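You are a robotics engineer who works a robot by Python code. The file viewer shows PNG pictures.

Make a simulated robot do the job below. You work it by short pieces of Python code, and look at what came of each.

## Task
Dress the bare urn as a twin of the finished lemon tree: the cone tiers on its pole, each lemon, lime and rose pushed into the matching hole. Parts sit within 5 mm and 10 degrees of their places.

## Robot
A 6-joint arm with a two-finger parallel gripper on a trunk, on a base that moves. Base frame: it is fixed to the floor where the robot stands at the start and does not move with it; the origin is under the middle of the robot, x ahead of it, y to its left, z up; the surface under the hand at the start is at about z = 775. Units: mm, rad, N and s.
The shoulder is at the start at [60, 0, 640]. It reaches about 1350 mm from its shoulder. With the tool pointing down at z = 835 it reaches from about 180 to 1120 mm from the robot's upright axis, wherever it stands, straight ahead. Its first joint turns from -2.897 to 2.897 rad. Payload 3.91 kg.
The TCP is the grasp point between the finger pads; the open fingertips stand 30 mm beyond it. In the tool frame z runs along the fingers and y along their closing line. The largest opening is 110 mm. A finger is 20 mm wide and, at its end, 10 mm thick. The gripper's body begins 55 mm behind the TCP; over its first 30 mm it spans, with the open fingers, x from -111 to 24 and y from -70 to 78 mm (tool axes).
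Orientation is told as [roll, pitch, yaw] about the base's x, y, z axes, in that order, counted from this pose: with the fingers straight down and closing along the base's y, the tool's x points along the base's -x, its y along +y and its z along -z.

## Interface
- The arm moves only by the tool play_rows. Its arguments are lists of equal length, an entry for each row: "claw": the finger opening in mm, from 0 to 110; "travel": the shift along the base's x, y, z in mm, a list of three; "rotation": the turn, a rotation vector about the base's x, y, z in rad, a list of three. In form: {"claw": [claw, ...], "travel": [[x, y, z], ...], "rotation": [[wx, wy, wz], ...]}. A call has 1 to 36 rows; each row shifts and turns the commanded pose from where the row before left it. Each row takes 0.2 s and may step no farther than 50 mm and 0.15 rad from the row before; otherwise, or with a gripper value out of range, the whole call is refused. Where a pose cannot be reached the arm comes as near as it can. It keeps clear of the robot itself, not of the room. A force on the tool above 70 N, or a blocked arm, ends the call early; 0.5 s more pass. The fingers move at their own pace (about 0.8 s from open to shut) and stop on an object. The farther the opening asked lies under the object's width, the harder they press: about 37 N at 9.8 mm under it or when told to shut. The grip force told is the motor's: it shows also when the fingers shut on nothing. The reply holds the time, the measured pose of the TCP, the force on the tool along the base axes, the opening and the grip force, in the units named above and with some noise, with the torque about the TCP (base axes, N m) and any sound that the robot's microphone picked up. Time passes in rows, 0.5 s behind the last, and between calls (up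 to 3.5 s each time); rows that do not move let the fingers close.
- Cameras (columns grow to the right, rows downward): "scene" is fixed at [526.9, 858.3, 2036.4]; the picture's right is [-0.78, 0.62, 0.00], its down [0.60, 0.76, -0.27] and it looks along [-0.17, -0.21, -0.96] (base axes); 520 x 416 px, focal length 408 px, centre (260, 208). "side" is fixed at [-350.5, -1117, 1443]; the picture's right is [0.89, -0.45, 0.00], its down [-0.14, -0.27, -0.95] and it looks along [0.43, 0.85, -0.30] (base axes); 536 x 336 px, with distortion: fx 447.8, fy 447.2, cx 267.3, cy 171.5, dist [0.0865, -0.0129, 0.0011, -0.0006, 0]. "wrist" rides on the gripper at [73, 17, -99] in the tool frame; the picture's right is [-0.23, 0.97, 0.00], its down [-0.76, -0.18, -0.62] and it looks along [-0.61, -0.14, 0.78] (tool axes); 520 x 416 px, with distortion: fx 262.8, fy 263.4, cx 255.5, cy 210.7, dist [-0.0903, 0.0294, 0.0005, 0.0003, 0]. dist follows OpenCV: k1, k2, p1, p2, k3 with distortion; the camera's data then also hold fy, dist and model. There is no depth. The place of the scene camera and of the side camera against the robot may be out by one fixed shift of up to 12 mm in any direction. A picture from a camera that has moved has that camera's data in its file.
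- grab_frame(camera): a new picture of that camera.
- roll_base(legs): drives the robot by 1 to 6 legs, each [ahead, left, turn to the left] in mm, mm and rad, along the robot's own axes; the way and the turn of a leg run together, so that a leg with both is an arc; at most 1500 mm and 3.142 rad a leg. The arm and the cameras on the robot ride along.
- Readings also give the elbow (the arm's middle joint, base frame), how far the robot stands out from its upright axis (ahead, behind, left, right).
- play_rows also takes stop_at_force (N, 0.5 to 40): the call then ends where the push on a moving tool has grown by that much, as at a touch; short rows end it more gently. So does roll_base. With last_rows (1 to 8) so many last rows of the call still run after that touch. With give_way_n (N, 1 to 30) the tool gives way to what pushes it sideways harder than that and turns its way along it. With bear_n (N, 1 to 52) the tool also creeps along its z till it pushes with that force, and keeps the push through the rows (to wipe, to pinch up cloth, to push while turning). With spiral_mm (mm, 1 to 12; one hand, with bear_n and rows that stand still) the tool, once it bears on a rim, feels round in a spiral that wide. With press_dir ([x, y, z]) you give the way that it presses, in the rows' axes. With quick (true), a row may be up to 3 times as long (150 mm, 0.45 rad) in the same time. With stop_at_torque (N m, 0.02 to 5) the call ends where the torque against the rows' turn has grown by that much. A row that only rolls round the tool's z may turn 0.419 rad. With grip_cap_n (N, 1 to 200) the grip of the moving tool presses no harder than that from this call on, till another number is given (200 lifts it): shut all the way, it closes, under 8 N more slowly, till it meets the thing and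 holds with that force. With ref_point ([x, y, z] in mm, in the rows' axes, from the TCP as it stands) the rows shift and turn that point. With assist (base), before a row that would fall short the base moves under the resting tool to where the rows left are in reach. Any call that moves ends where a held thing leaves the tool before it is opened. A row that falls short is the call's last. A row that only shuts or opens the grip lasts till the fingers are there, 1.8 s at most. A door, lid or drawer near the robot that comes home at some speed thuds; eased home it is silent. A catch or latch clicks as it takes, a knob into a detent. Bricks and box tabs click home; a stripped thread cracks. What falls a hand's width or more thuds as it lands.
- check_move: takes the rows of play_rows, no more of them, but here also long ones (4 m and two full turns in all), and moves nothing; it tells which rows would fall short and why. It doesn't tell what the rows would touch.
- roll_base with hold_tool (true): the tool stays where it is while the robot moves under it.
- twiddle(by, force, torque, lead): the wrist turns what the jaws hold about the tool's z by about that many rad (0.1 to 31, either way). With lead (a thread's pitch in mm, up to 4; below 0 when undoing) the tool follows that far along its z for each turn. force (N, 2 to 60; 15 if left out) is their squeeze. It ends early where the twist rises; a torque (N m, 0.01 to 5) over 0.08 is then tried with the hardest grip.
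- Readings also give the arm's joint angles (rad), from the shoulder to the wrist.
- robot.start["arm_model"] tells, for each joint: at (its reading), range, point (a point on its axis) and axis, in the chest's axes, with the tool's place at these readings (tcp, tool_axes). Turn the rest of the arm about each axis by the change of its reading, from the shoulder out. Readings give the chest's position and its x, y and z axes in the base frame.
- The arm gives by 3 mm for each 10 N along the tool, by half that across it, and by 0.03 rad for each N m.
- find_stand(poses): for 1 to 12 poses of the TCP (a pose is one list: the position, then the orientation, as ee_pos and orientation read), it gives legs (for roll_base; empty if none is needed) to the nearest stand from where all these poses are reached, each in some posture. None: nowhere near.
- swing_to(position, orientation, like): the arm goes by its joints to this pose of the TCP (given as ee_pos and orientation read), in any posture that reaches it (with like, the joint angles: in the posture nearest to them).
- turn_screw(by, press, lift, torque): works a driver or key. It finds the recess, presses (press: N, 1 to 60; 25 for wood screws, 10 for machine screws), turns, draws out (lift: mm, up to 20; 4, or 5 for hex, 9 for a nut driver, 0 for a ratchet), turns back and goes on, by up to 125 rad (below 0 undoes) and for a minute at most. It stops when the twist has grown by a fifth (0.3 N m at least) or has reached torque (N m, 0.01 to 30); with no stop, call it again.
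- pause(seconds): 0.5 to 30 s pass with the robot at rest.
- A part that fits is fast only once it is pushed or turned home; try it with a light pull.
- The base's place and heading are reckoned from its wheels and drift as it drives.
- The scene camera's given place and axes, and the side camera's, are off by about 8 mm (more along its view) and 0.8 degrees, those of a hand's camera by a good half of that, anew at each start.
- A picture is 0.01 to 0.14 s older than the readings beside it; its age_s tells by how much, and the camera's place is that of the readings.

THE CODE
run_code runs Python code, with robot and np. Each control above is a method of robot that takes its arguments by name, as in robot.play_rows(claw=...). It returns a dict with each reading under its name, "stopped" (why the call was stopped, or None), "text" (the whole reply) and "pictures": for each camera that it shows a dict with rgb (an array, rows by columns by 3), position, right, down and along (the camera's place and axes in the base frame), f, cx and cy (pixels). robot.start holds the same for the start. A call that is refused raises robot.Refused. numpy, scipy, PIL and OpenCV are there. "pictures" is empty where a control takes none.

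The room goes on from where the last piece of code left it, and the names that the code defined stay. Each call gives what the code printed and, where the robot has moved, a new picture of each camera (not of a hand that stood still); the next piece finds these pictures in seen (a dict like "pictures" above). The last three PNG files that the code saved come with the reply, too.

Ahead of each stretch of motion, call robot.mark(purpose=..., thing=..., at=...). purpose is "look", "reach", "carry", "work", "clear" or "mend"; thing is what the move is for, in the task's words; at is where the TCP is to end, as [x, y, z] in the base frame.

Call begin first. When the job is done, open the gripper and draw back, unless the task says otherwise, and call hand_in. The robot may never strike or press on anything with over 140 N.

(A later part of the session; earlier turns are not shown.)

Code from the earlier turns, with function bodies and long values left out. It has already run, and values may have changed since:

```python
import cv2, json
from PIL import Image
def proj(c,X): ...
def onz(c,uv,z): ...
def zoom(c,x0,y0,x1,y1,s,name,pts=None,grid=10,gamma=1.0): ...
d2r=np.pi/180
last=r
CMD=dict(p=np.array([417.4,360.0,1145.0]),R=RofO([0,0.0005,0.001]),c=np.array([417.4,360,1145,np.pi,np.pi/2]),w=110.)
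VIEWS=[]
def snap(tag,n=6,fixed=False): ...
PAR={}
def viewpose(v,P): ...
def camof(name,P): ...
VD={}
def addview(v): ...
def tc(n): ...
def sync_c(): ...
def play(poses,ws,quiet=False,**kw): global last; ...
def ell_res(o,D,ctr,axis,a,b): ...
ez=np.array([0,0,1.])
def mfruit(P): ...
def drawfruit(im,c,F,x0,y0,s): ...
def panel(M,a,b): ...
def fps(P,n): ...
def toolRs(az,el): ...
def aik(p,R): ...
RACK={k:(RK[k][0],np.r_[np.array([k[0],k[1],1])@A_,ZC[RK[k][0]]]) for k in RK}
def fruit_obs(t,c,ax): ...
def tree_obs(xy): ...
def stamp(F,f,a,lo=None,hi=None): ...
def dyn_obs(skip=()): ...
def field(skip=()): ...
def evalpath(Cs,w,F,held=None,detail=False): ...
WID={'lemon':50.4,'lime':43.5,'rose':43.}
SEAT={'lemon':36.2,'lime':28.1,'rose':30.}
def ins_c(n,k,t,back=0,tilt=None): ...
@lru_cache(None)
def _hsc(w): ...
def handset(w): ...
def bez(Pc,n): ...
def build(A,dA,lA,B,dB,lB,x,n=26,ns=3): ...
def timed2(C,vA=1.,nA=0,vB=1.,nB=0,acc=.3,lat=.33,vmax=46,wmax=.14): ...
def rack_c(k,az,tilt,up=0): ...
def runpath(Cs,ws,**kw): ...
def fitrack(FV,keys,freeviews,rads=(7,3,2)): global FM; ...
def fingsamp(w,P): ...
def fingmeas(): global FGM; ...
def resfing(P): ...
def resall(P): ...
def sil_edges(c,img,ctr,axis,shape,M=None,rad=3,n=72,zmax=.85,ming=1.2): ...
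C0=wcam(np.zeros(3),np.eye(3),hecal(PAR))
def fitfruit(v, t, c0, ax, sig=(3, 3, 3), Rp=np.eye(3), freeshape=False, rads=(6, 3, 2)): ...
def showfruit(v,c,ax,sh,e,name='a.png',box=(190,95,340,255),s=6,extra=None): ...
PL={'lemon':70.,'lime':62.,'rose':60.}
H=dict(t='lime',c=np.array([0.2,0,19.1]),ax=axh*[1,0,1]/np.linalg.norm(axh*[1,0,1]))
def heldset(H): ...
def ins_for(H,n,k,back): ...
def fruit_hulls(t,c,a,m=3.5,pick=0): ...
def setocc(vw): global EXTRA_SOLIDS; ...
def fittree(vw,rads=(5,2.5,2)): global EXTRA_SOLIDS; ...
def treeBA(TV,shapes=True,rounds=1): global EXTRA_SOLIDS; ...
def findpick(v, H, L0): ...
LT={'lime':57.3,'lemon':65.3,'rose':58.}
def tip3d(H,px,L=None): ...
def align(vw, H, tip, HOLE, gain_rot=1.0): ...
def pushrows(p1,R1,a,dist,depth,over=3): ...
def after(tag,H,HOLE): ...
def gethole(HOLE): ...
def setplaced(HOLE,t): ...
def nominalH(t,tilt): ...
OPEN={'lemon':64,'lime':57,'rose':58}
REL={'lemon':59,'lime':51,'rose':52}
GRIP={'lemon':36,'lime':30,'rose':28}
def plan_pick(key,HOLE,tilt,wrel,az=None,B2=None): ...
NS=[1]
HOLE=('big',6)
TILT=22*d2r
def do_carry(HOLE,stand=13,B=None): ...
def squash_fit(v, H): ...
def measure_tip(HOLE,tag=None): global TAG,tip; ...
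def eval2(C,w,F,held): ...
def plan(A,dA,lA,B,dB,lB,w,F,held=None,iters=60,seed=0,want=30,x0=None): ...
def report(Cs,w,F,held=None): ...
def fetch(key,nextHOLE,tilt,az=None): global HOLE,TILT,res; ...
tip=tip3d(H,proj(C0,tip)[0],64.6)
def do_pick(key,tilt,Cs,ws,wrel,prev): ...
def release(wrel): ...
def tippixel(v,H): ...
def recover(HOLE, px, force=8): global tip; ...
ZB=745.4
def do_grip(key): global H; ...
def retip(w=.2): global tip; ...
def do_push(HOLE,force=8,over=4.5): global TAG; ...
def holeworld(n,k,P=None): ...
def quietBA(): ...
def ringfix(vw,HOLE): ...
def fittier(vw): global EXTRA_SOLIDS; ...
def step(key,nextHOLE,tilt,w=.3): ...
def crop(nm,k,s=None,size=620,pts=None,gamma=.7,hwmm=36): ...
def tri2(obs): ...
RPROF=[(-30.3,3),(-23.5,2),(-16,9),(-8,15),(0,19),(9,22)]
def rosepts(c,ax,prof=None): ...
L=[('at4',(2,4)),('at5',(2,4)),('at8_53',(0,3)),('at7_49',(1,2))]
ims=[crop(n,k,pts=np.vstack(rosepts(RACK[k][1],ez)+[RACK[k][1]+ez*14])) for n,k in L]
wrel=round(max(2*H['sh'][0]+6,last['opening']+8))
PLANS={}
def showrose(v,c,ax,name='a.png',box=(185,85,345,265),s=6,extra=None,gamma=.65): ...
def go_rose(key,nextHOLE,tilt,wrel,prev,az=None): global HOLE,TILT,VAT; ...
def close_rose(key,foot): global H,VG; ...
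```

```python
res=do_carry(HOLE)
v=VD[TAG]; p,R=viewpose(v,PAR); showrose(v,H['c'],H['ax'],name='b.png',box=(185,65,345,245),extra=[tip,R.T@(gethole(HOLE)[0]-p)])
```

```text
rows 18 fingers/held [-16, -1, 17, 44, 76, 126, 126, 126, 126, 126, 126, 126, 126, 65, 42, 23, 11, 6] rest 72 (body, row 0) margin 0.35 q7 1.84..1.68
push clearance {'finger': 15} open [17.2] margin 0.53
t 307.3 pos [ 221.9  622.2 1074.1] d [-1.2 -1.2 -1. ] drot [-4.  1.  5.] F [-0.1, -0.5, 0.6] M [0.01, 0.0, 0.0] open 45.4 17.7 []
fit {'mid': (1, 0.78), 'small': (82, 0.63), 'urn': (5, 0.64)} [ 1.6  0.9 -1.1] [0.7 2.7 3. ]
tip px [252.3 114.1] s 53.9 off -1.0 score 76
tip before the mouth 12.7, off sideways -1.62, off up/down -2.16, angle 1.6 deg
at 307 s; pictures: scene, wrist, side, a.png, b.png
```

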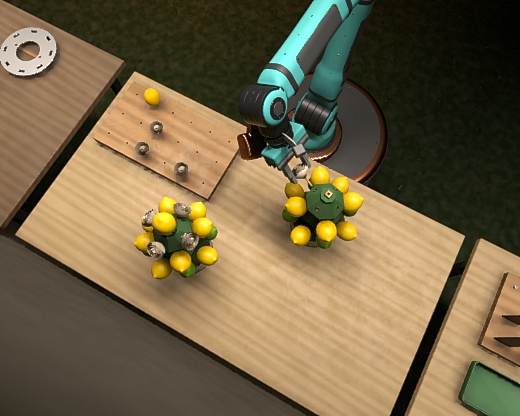

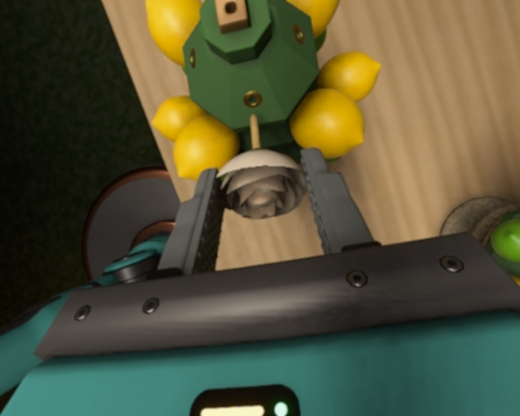

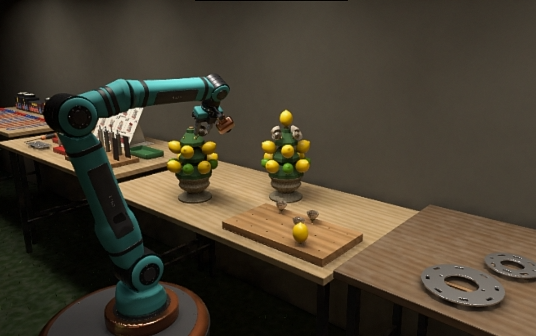

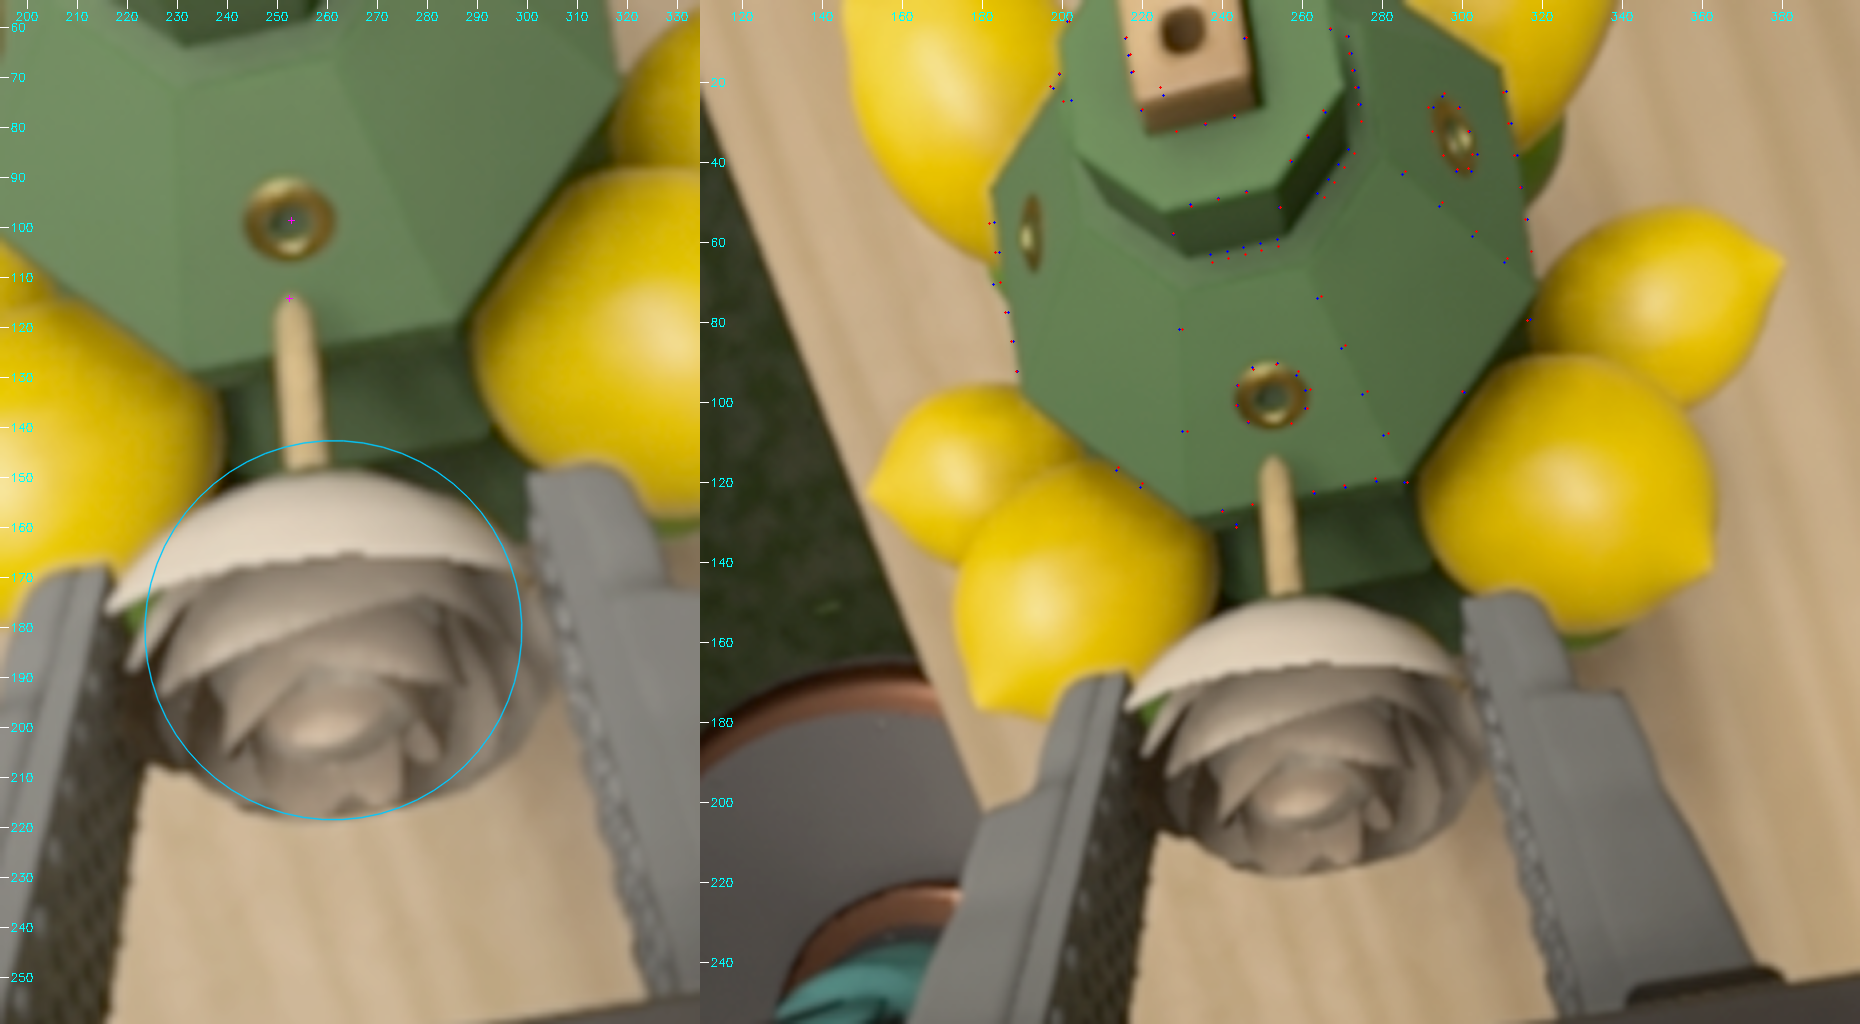

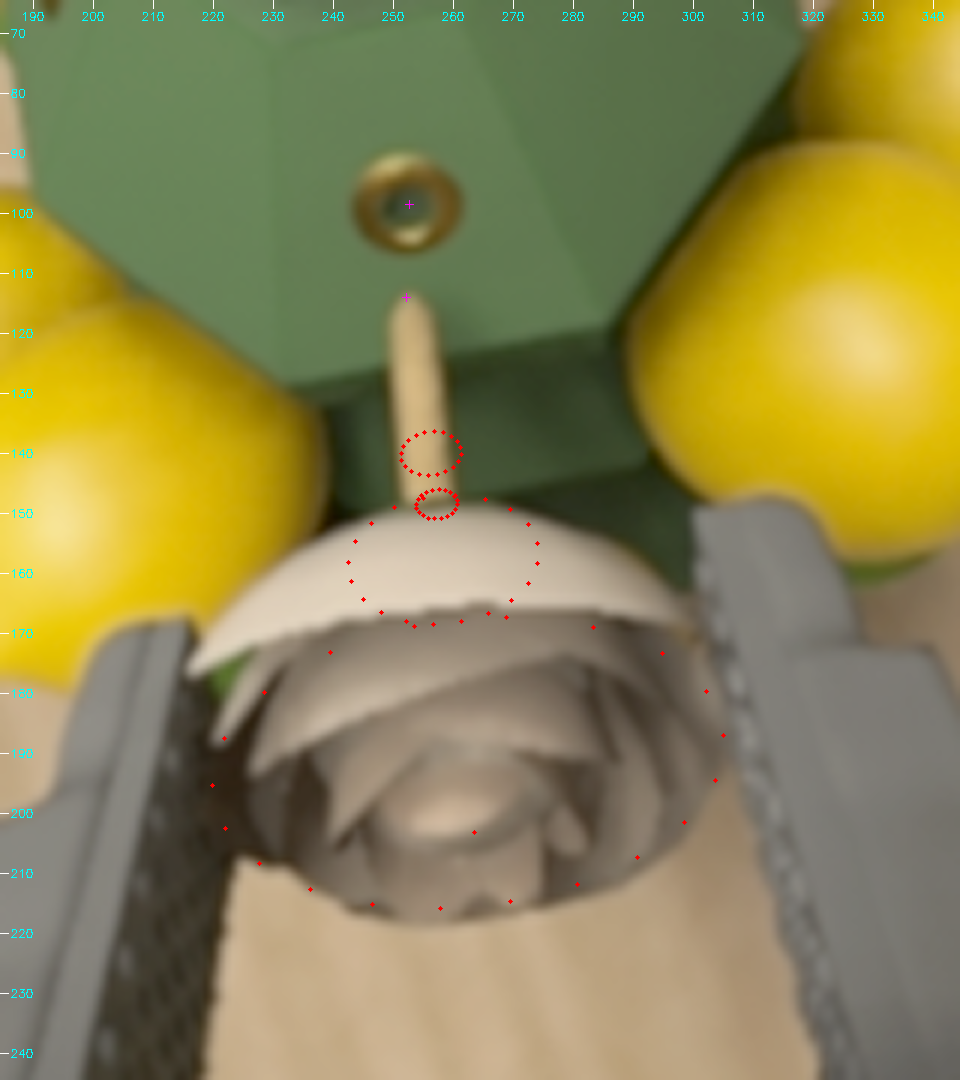

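```python
H['c']=H['c']+np.array([-.7,-.8,.3]); ax=H['c']-tip; H['ax']=ax/np.linalg.norm(ax); VD[TAG]['H']=dict(H)
step(None,None,None)
v=VIEWS[-1]; p,R=viewpose(v,PAR); showrose(v,H['c'],H['ax'],name='b.png',box=(185,65,345,245),extra=[R.T@(gethole(HOLE)[0]-p)])
```

```text
{'small': (87, 0.32), 'urn': (5, 0.23)} [[0.0, 0.0, 0.0, 0.0, -0.0, 0.0], [0.598, 0.394, 0.078, -0.006, -0.004, -0.026]]
L from rack 54.3, from picture 54.6
ring offset side 0.26 up 0.28 radius 6.16 n 33
tip before the mouth 13.1, off sideways -0.92, off up/down -2.18, angle 1.6 deg
fit {'small': (73, 0.26), 'urn': (18, 0.29)} [0.6 0.3 0.1] [-1.3  1.2 -0.3]
tip before the mouth 4.8, off sideways 0.52, off up/down 0.77, angle 0.0 deg
STOP: stopped in row 10: the force on the tool changed by as much as was asked; the commanded pose now lies on the row's line, as far along as the tool got
t 311.2 pos [ 214.   658.9 1053. ] d [-1.6  0.1  0.5] drot [-9.  1.  0.] F [0.3, -2.8, -0.1] M [-0.08, 0.07, 0.04] open 45.4 17.8 ["stopped in row 10: the force on the tool changed by as much as was asked; the commanded pose now lies on the row's line, as far along as the tool got"]
fit {'small': (63, 0.21), 'urn': (20, 0.27)} [ 1.   1.1 -0.3] [-1.9 -0.5 -0.3]
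centre from mouth 25.0 (seat 25.7), sideways -0.39, up 1.15 force along axis 2.2
tip depth 29.4
at 311 s; pictures: scene, wrist, side, b.png
```

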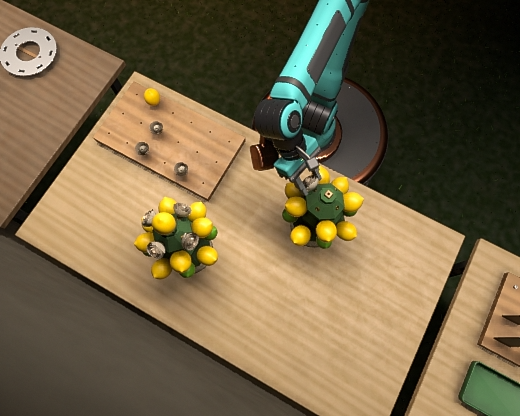

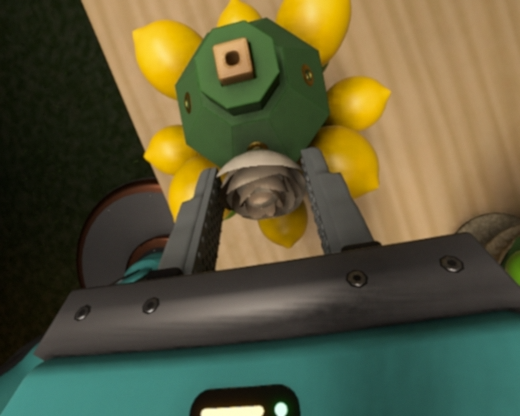

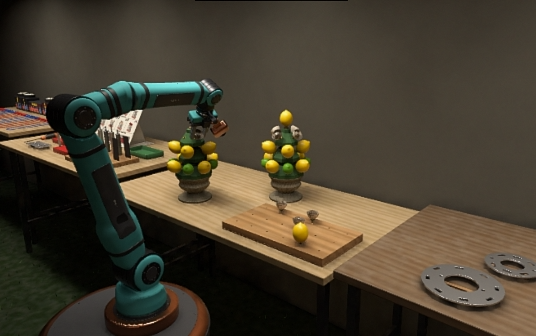

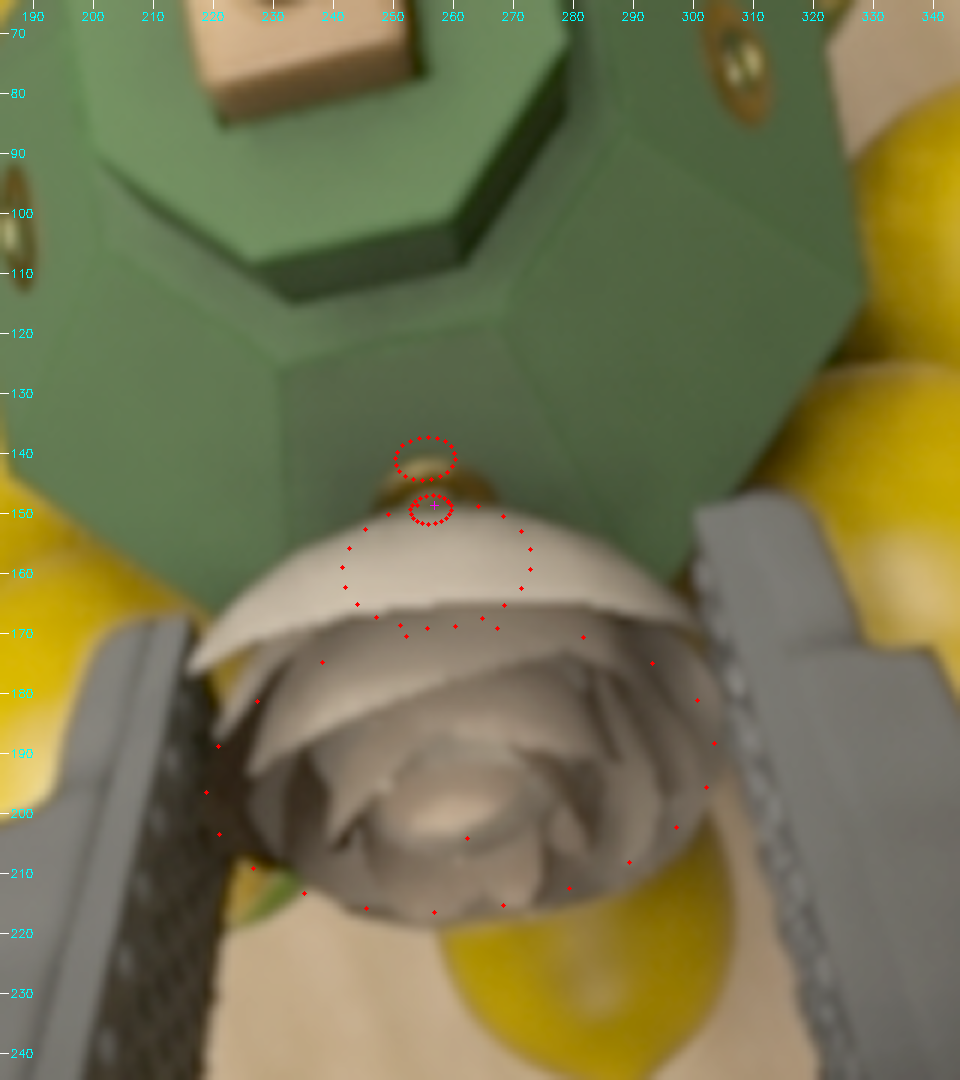

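```python
setplaced(HOLE,'rose'); F=field()
for k in(0,2,4):
    for td in(18,22,26,30,34):
        Hn=nominalH('rose',td*d2r); Cp=np.array([ins_for(Hn,'small',k,b) for b in(42,20,0)]); dd,names,q,mg=evalpath(Cp,45,F,None,True)
        print(k,td,'az %.0f'%(Cp[0,3]/d2r),'margin',mg.round(2),{str(nm):int(dd[:,names==nm].min()) for nm in set(names) if dd[:,names==nm].min()<40},q[-1].round(2))
```

```text
0 18 az 190 margin [-0.08 -0.05 -0.03] {'finger': 15} [-0.63  0.06  0.    1.63  0.3   2.03  0.51]
0 22 az 190 margin [-0.03 -0.    0.02] {'finger': 14} [-0.64  0.04  0.    1.63  0.27  1.98  0.51]
0 26 az 190 margin [0.02 0.05 0.08] {'finger': 14} [-0.65  0.02  0.    1.64  0.24  1.93  0.51]
0 30 az 190 margin [0.07 0.1  0.13] {'finger': 14} [-0.66 -0.    0.    1.65  0.21  1.88  0.51]
0 34 az 190 margin [0.13 0.16 0.18] {'finger': 13} [-0.67 -0.02  0.    1.66  0.18  1.83  0.52]
2 18 az 280 margin [-0.01  0.02  0.05] {'finger': 15} [-1.07  0.01  0.    1.68 -0.42  1.96 -0.72]
2 22 az 280 margin [0.03 0.06 0.09] {'finger': 15} [-1.06 -0.    0.    1.68 -0.38  1.92 -0.72]
2 26 az 280 margin [0.08 0.11 0.14] {'finger': 14} [-1.05 -0.02  0.    1.69 -0.33  1.87 -0.73]
2 30 az 280 margin [0.13 0.15 0.18] {'finger': 14} [-1.03 -0.04  0.    1.69 -0.29  1.83 -0.73]
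2 34 az 280 margin [0.17 0.2  0.23] {'finger': 14} [-1.01 -0.06  0.    1.7  -0.25  1.78 -0.74]
4 18 az 369 margin [0.52 0.51 0.5 ] {'finger': 15} [-1.17 -0.45  0.    2.07 -0.58  1.2  -2.01]
4 22 az 369 margin [0.55 0.53 0.52] {'finger': 14} [-1.14 -0.43  0.    2.05 -0.5   1.23 -2.06]
4 26 az 369 margin [0.57 0.56 0.54] {'finger': 14} [-1.11 -0.42  0.    2.02 -0.43  1.26 -2.12]
4 30 az 369 margin [0.59 0.58 0.57] {'finger': 13} [-1.08 -0.4   0.    2.   -0.36  1.29 -2.17]
4 34 az 369 margin [0.6  0.6  0.59] {'finger': 13} [-1.05 -0.39  0.    1.98 -0.29  1.33 -2.22]
at 311 s; pictures: none, as the robot has not moved
```

```python
go_rose((2,4),('small',0),31*d2r,56,'rose')
```

```text
rack headings [(140, np.float64(47.1), 19), (150, np.float64(47.5), 19), (130, np.float64(47.6), 19), (160, np.float64(48.1), 19)]
rows 19 fingers/held [8, 12, 21, 38, 56, 82, 150, 150, 150, 150, 150, 86, 88, 150, 79, 56, 36, 24, 19] rest 60 (body, row 0) margin 0.32 q7 1.76..1.11
start with release opening [ 4.7  9.1 19.5 36.5]
t 316.1 pos [420.2 334.  818.9] d [-1.2  0.5  0.8] drot [-6.  1.  1.] F [0.3, -0.1, 0.2] M [0.01, 0.0, -0.01] open 63.3 0.0 []
nominal in hand [-0.56  0.74 22.23]
at 316 s; pictures: scene, wrist, side, a.png
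```

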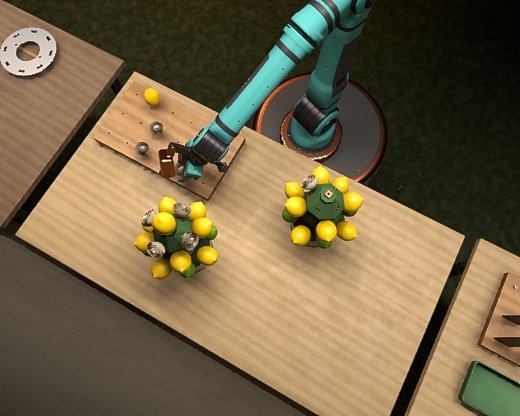

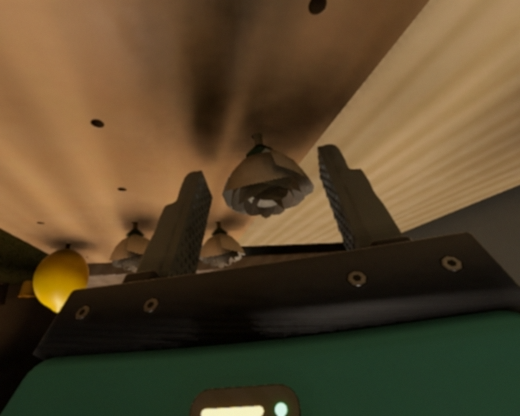

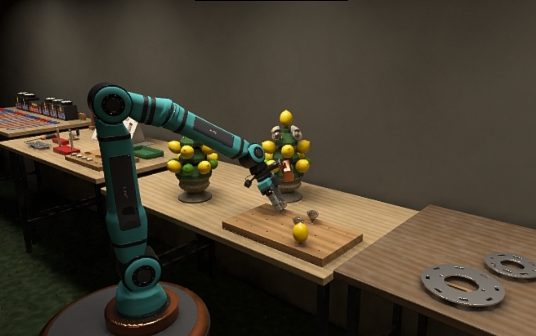

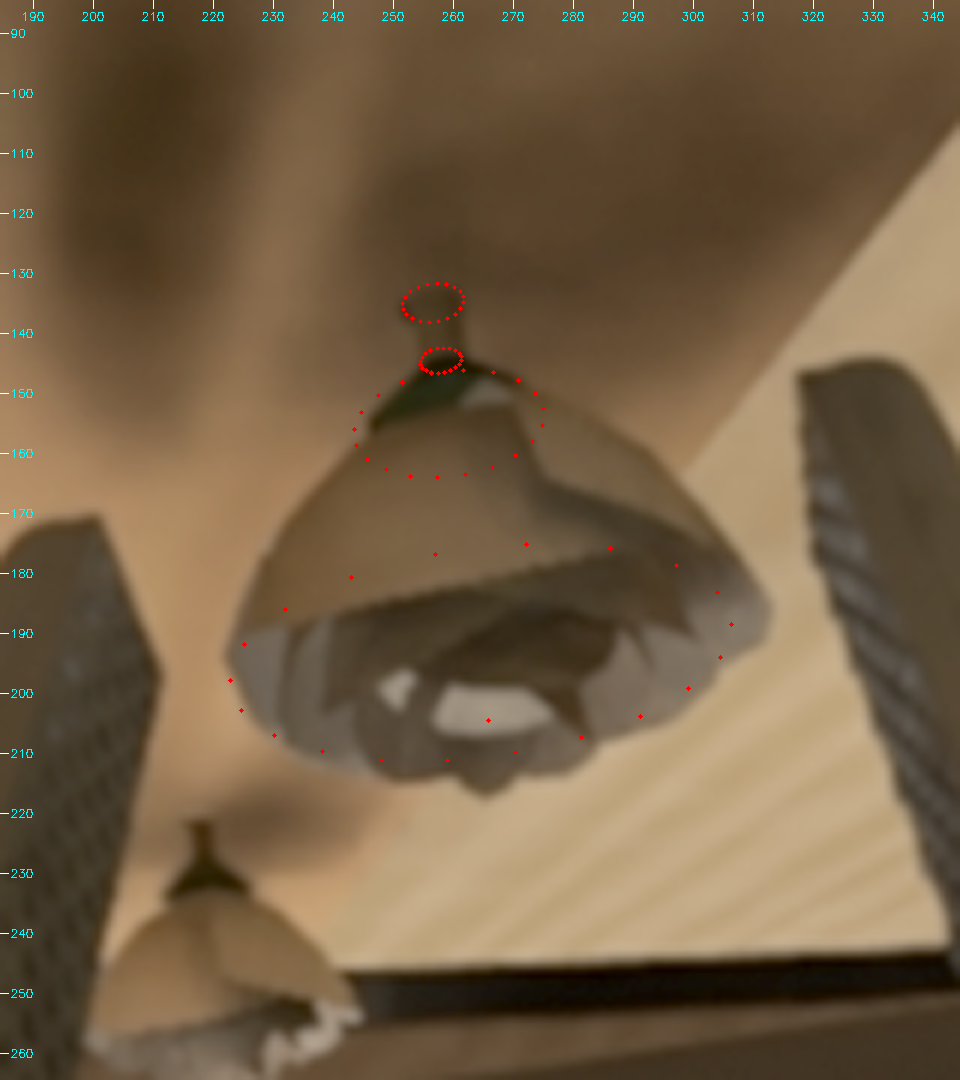

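```python
close_rose((2,4),(257.3,135.3)); 
imA=showrose(VG,H['c'],H['ax'],name=None,box=(200,100,330,240),s=5)
if last['finger_force']>8 and abs(last['opening']-45.5)<4:
    res=do_carry(HOLE)
    v=VD[TAG]; p,R=viewpose(v,PAR); imB=showrose(v,H['c'],H['ax'],name=None,box=(200,60,330,240),s=5,extra=[tip,R.T@(gethole(HOLE)[0]-p)])
    Image.fromarray(np.hstack([np.pad(imA,((200,0),(0,0),(0,0))),imB])).save('b.png')
```

```text
foot [429.3 326.6 769.7] in hand [-0.88  1.04 22.42]
t 317.8 pos [421.1 333.9 816.9] d [-0.9 -0.3 -1.2] drot [-6.  6. -2.] F [-0.1, 0.6, 0.2] M [0.01, -0.05, -0.02] open 47.1 18.0 []
rows 18 fingers/held [-16, -1, 20, 50, 82, 65, 54, 63, 61, 73, 85, 59, 53, 54, 44, 24, 11, 6] rest 31 (box, row 7) margin 0.07 q7 1.10..0.50
push clearance {'finger': 15} open [17.4] margin 0.08
t 322.4 pos [ 301.5  742.2 1078.6] d [-0.3  0.3 -0.3] drot [-5. -1.  1.] F [-0.1, 0.3, 0.7] M [0.0, 0.03, 0.01] open 47.1 18.2 []
fit {'big': (2, 1.44), 'mid': (3, 0.43), 'small': (57, 0.47), 'urn': (7, 0.35)} [-0.3  0.6 -0.3] [-2.8 -0.9 -2.3]
tip px [250.3 104.7] s 54.4 off -0.5 score 83
tip before the mouth 11.9, off sideways 0.81, off up/down -0.33, angle 0.7 deg
at 322 s; pictures: scene, wrist, side, a.png, b.png
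```

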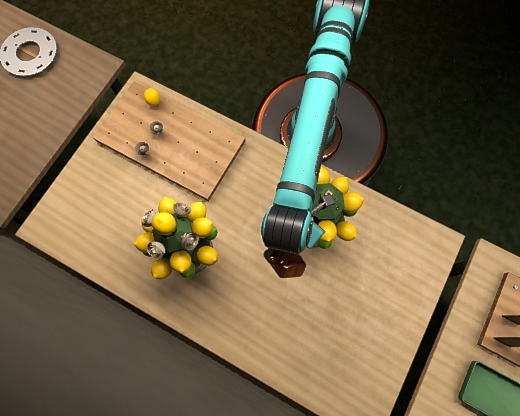

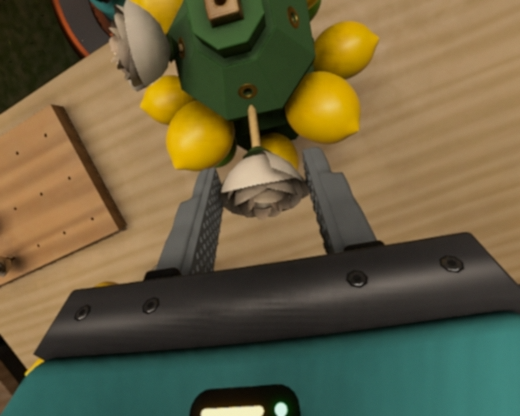

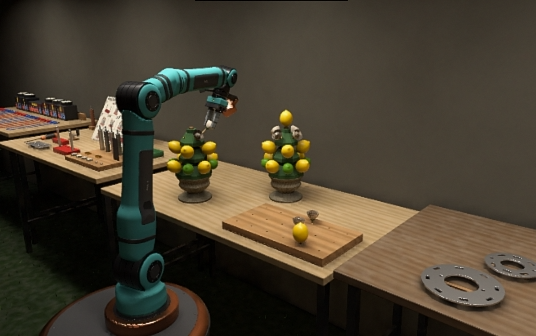

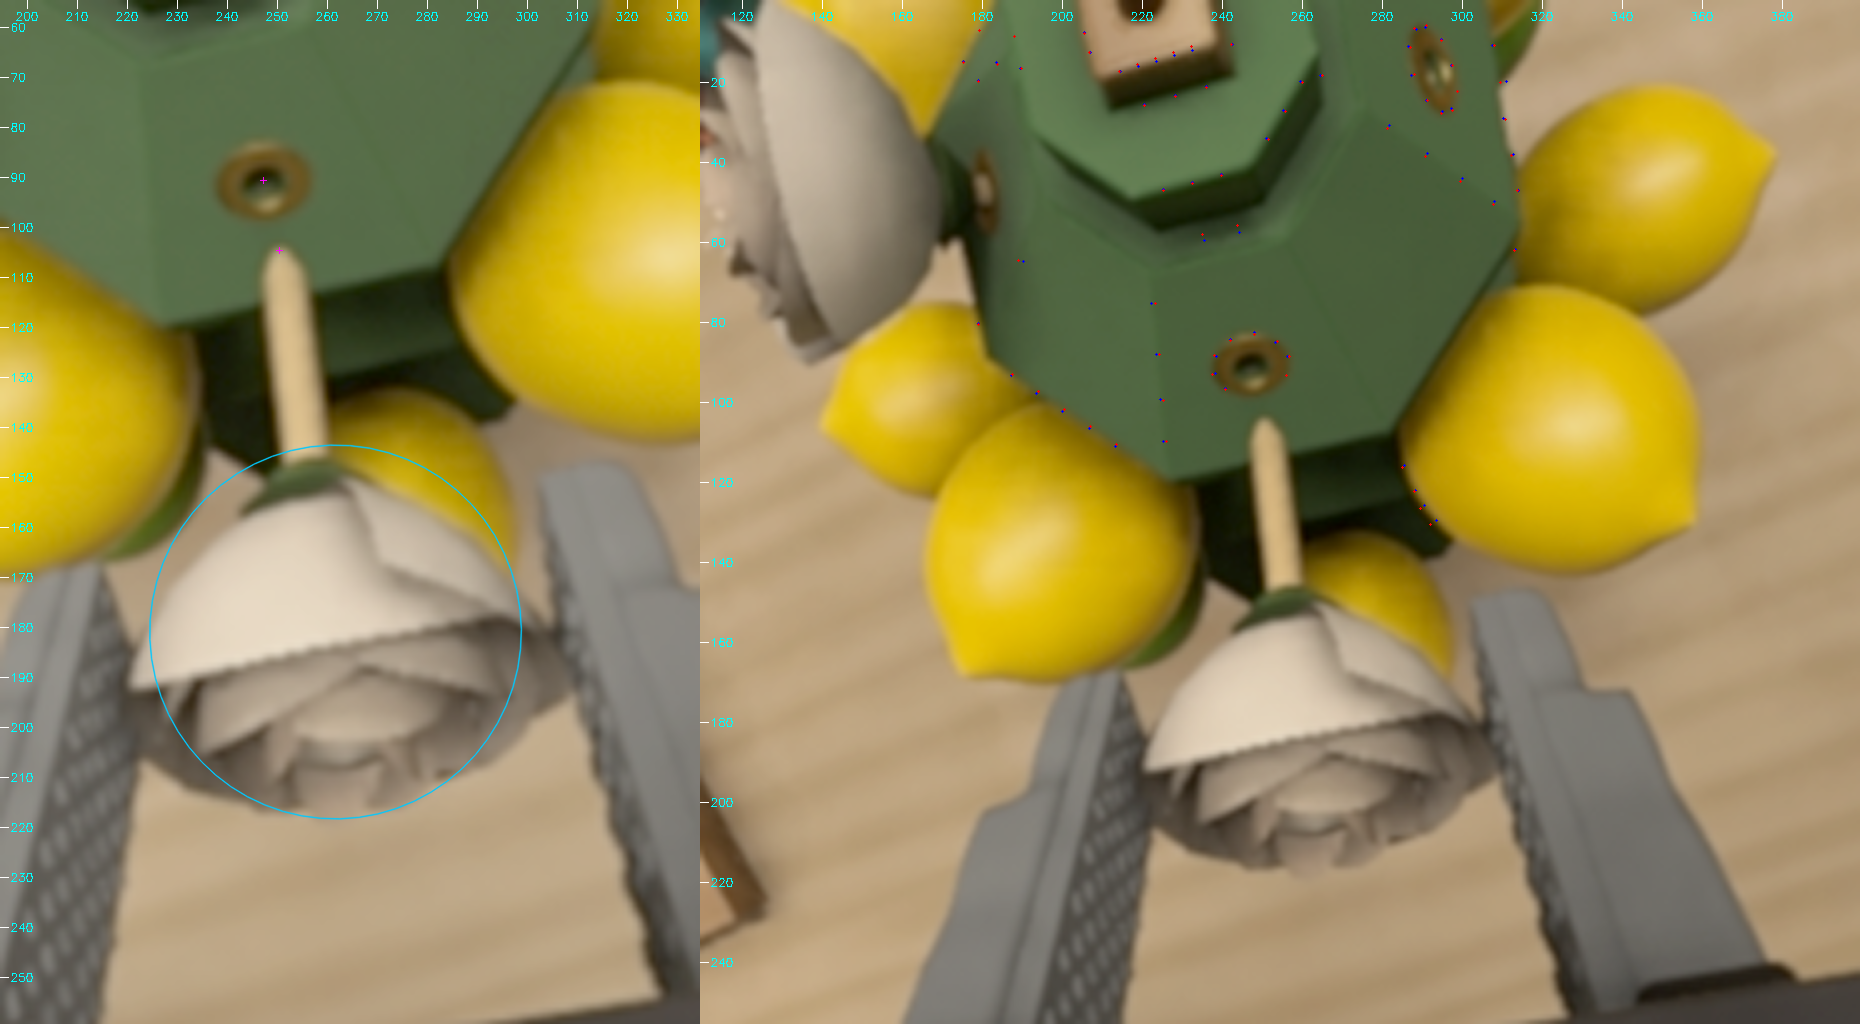

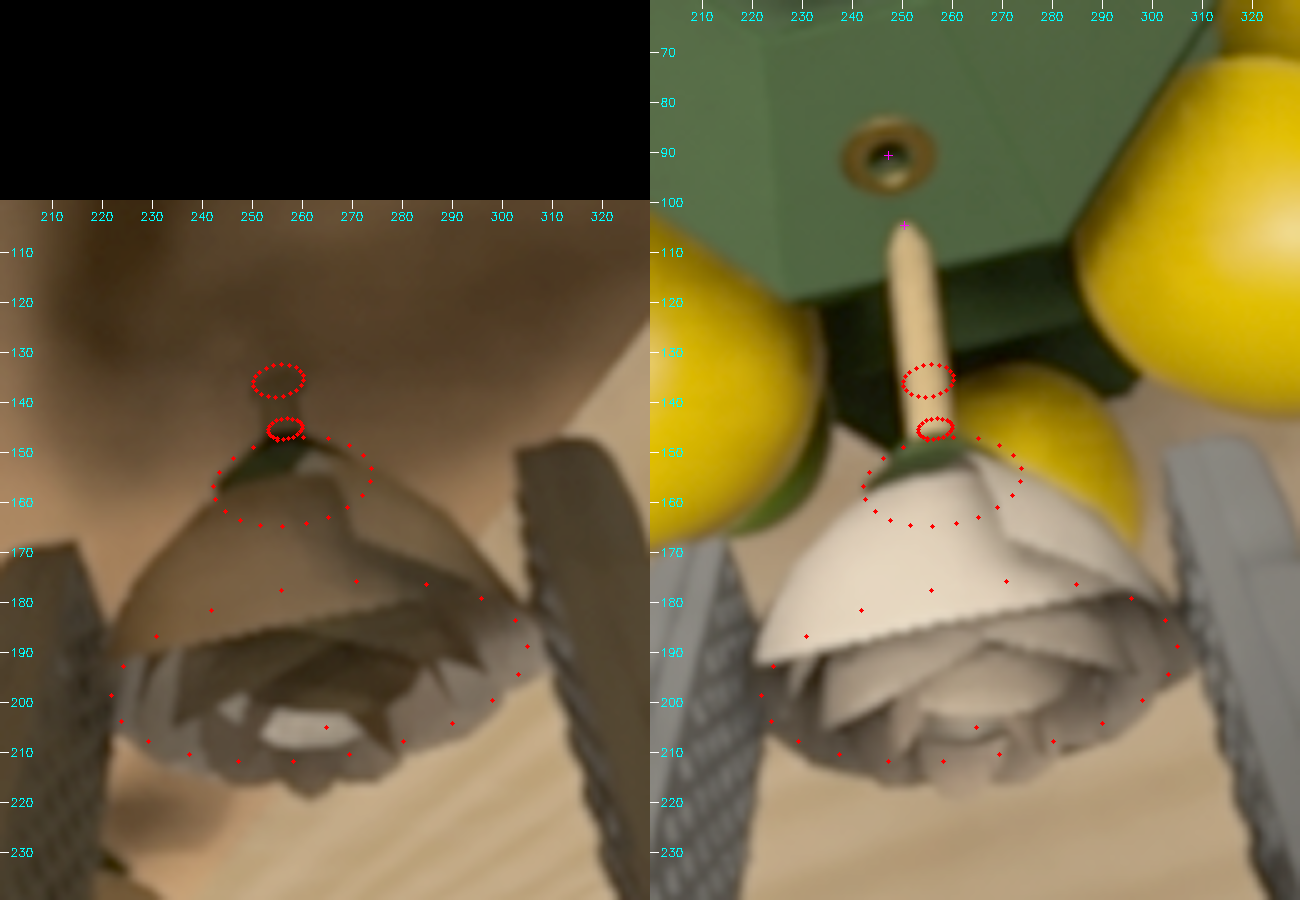

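```python
print(VAT['tm'][0],VG['tm'][0],H['tipax']+ZB)
def rose_adjust(dy=-.9,dx=0.):
    dz=(VAT['tm'][0][2]*.3+VG['tm'][0][2]*.7)-(H['tipax']+ZB); print('dz %.2f'%dz)
    H['tipax']+=dz; H['c']=H['c']-H['ax']*dz+np.array([dx,dy,0]); ax=H['c']-tip; H['ax']=ax/np.linalg.norm(ax); VD[TAG]['H']=dict(H)
rose_adjust(-1.0)
step(None,None,None)
v=VIEWS[-1]; p,R=viewpose(v,PAR); showrose(v,H['c'],H['ax'],name='b.png',box=(185,65,345,245),s=4,extra=[R.T@(gethole(HOLE)[0]-p)])
```

```text
[419.282 333.834 818.761] [420.243 334.495 816.853] 818.1406490723293
dz -0.72
{'big': (3, 0.3), 'mid': (1, 0.28), 'small': (57, 0.33), 'urn': (7, 0.22)} [[-0.03, 0.14, 0.006, -0.0, -0.0, 0.002], [-0.104, -0.202, 0.051, 0.003, -0.003, 0.006]]
L from rack 54.0, from picture 55.4
ring offset side 0.04 up 0.05 radius 6.20 n 31
tip before the mouth 12.6, off sideways 0.94, off up/down 0.38, angle 1.3 deg
fit {'big': (1, 0.53), 'small': (64, 0.34), 'urn': (11, 0.3)} [ 0.   0.4 -0.3] [-1.3  0.7 -0.2]
tip before the mouth 3.0, off sideways -0.83, off up/down 0.36, angle 0.0 deg
STOP: stopped in row 10: the force on the tool changed by as much as was asked; the commanded pose now lies on the row's line, as far along as the tool got
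t 326.4 pos [ 265.5  736.9 1054.1] d [-0.1  0.6  0. ] drot [-4. -4.  1.] F [0.1, -0.8, 1.1] M [-0.03, 0.02, 0.06] open 47.1 18.5 ["stopped in row 10: the force on the tool changed by as much as was asked; the commanded pose now lies on the row's line, as far along as the tool got"]
fit {'small': (92, 0.3), 'urn': (20, 0.32)} [ 0.2  0.5 -0.1] [-2.1 -3.8 -2.4]
centre from mouth 24.8 (seat 25.7), sideways -0.28, up 0.12 force along axis 0.6
tip depth 29.6
at 326 s; pictures: scene, wrist, side, b.png
```

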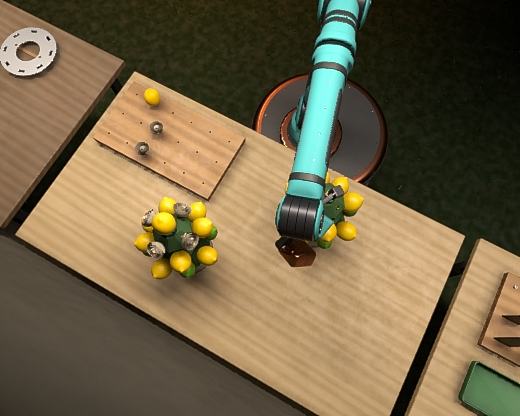

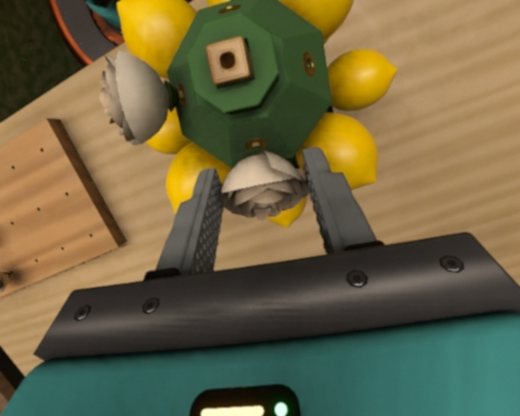

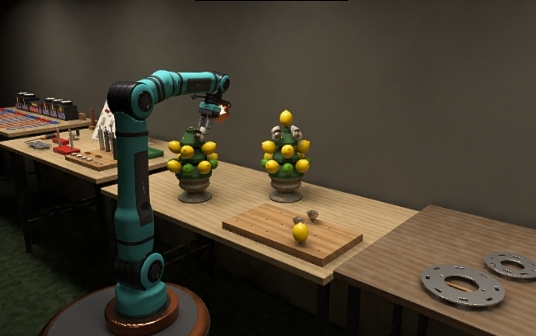

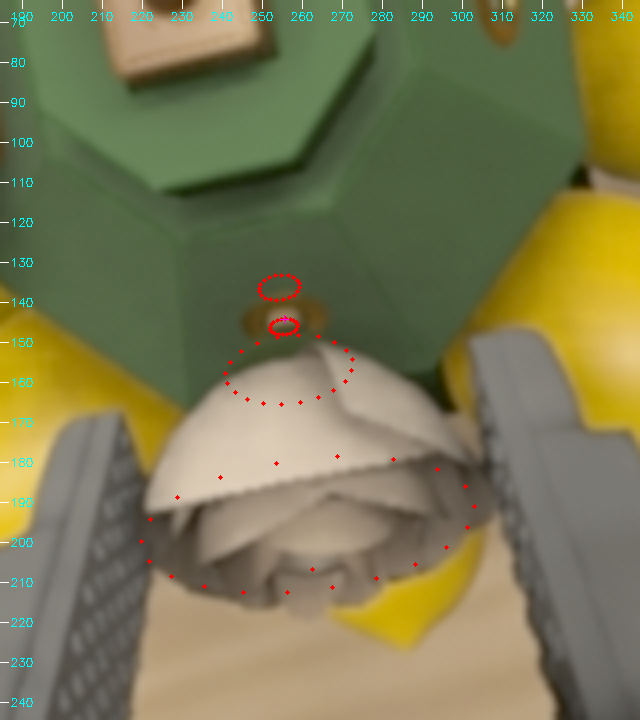

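```python
setplaced(HOLE,'rose'); go_rose((2,2),('small',2),28*d2r,57,'rose')
```

```text
rack headings [(240, np.float64(65.5), 19), (220, np.float64(65.6), 19), (230, np.float64(65.6), 19), (210, np.float64(66.6), 19)]
rows 23 fingers/held [8, 11, 17, 24, 31, 40, 65, 82, 85, 75, 81, 85, 150, 150, 150, 150, 150, 88, 62, 46, 35, 25, 19] rest 34 (cam, row 22) margin 0.09 q7 0.51..-1.80
start with release opening [ 5.2  8.6 14.8 23.2]
t 332.8 pos [479.8 180.2 819.1] d [-1.4  0.   0.4] drot [-5.  1. -1.] F [-0.5, 0.2, -0.5] M [0.01, 0.03, 0.0] open 62.5 0.0 []
nominal in hand [ 0.37 -1.72 21.66]
at 333 s; pictures: scene, wrist, side, a.png
```

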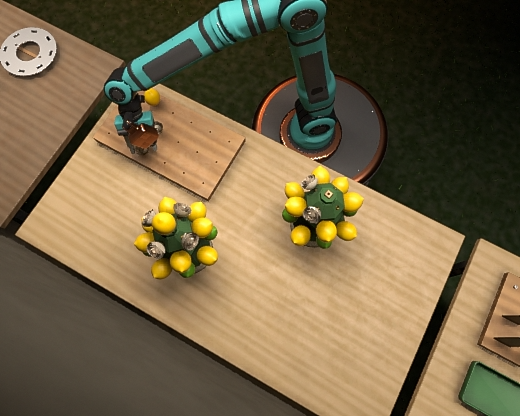

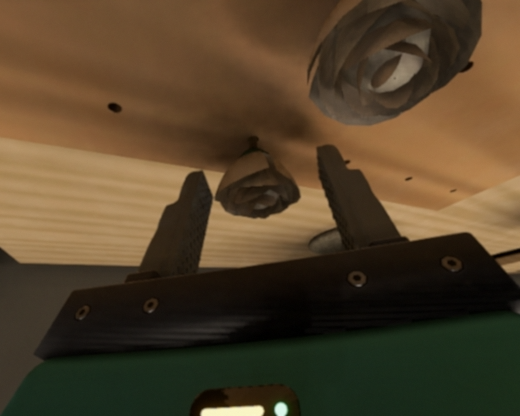

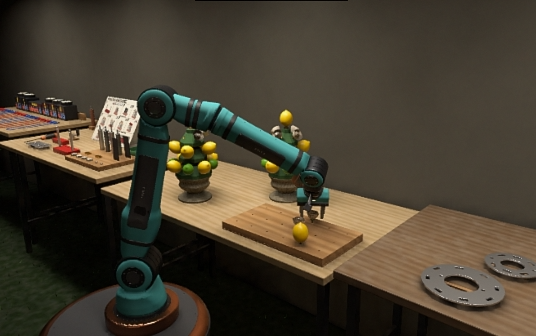

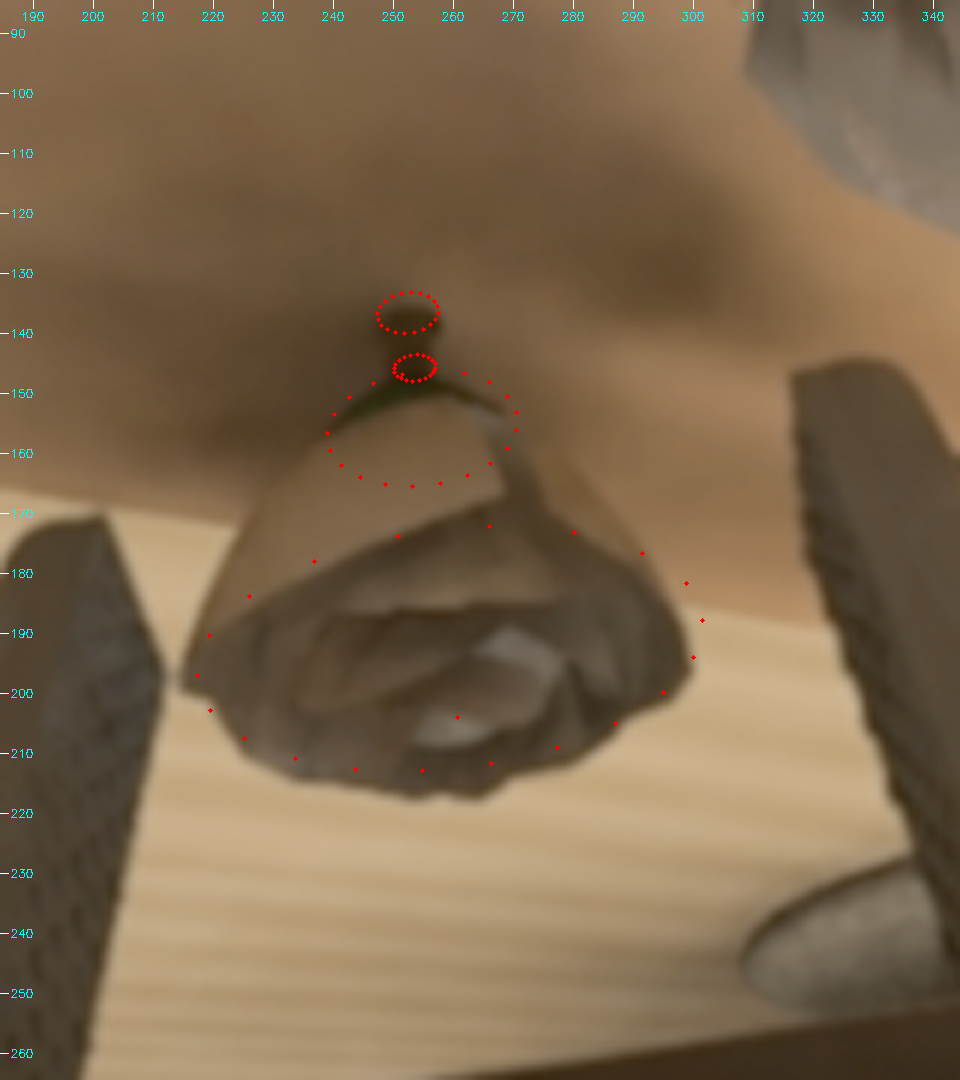

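```python
def rose_grip_carry(key,foot):
    global res
    close_rose(key,foot)
    imA=showrose(VG,H['c'],H['ax'],name=None,box=(200,100,330,240),s=5)
    if last['finger_force']>8 and abs(last['opening']-45.5)<4:
        res=do_carry(HOLE)
        v=VD[TAG]; p,R=viewpose(v,PAR); imB=showrose(v,H['c'],H['ax'],name=None,box=(200,60,330,240),s=5,extra=[tip,R.T@(gethole(HOLE)[0]-p)])
        Image.fromarray(np.hstack([np.pad(imA,((200,0),(0,0),(0,0))),imB])).save('b.png')
rose_grip_carry((2,2),(252.8,138.3))
```

```text
foot [486.3 189.2 769.7] in hand [-0.93 -1.86 22.35]
t 334.3 pos [480.9 179.8 817.7] d [-2.1  0.7 -1. ] drot [ 2. -1. -2.] F [-0.1, 1.2, 0.8] M [0.03, 0.0, 0.02] open 44.2 18.2 []
rows 27 fingers/held [-16, -2, 17, 44, 76, 126, 126, 126, 83, 65, 54, 39, 52, 76, 126, 126, 67, 54, 32, 31, 44, 57, 58, 41, 23, 11, 6] rest 40 (cam, row 0) margin 0.08 q7 -1.79..-0.72
push clearance {'finger': 15} open [17.9] margin 0.10
t 340.9 pos [ 184.8  826.3 1076. ] d [-1.1  2.1 -1.9] drot [-1. -1. -0.] F [0.1, -0.8, -0.3] M [0.02, 0.03, -0.02] open 44.2 18.1 []
fit {'small': (59, 0.49), 'urn': (6, 0.9)} [1.3 0.  0.6] [-0.8 -2.2 -0.7]
tip px [251.5 106.8] s 55.6 off -0.2 score 75
tip before the mouth 14.1, off sideways -0.71, off up/down -1.01, angle 1.1 deg
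at 341 s; pictures: scene, wrist, side, a.png, b.png
```

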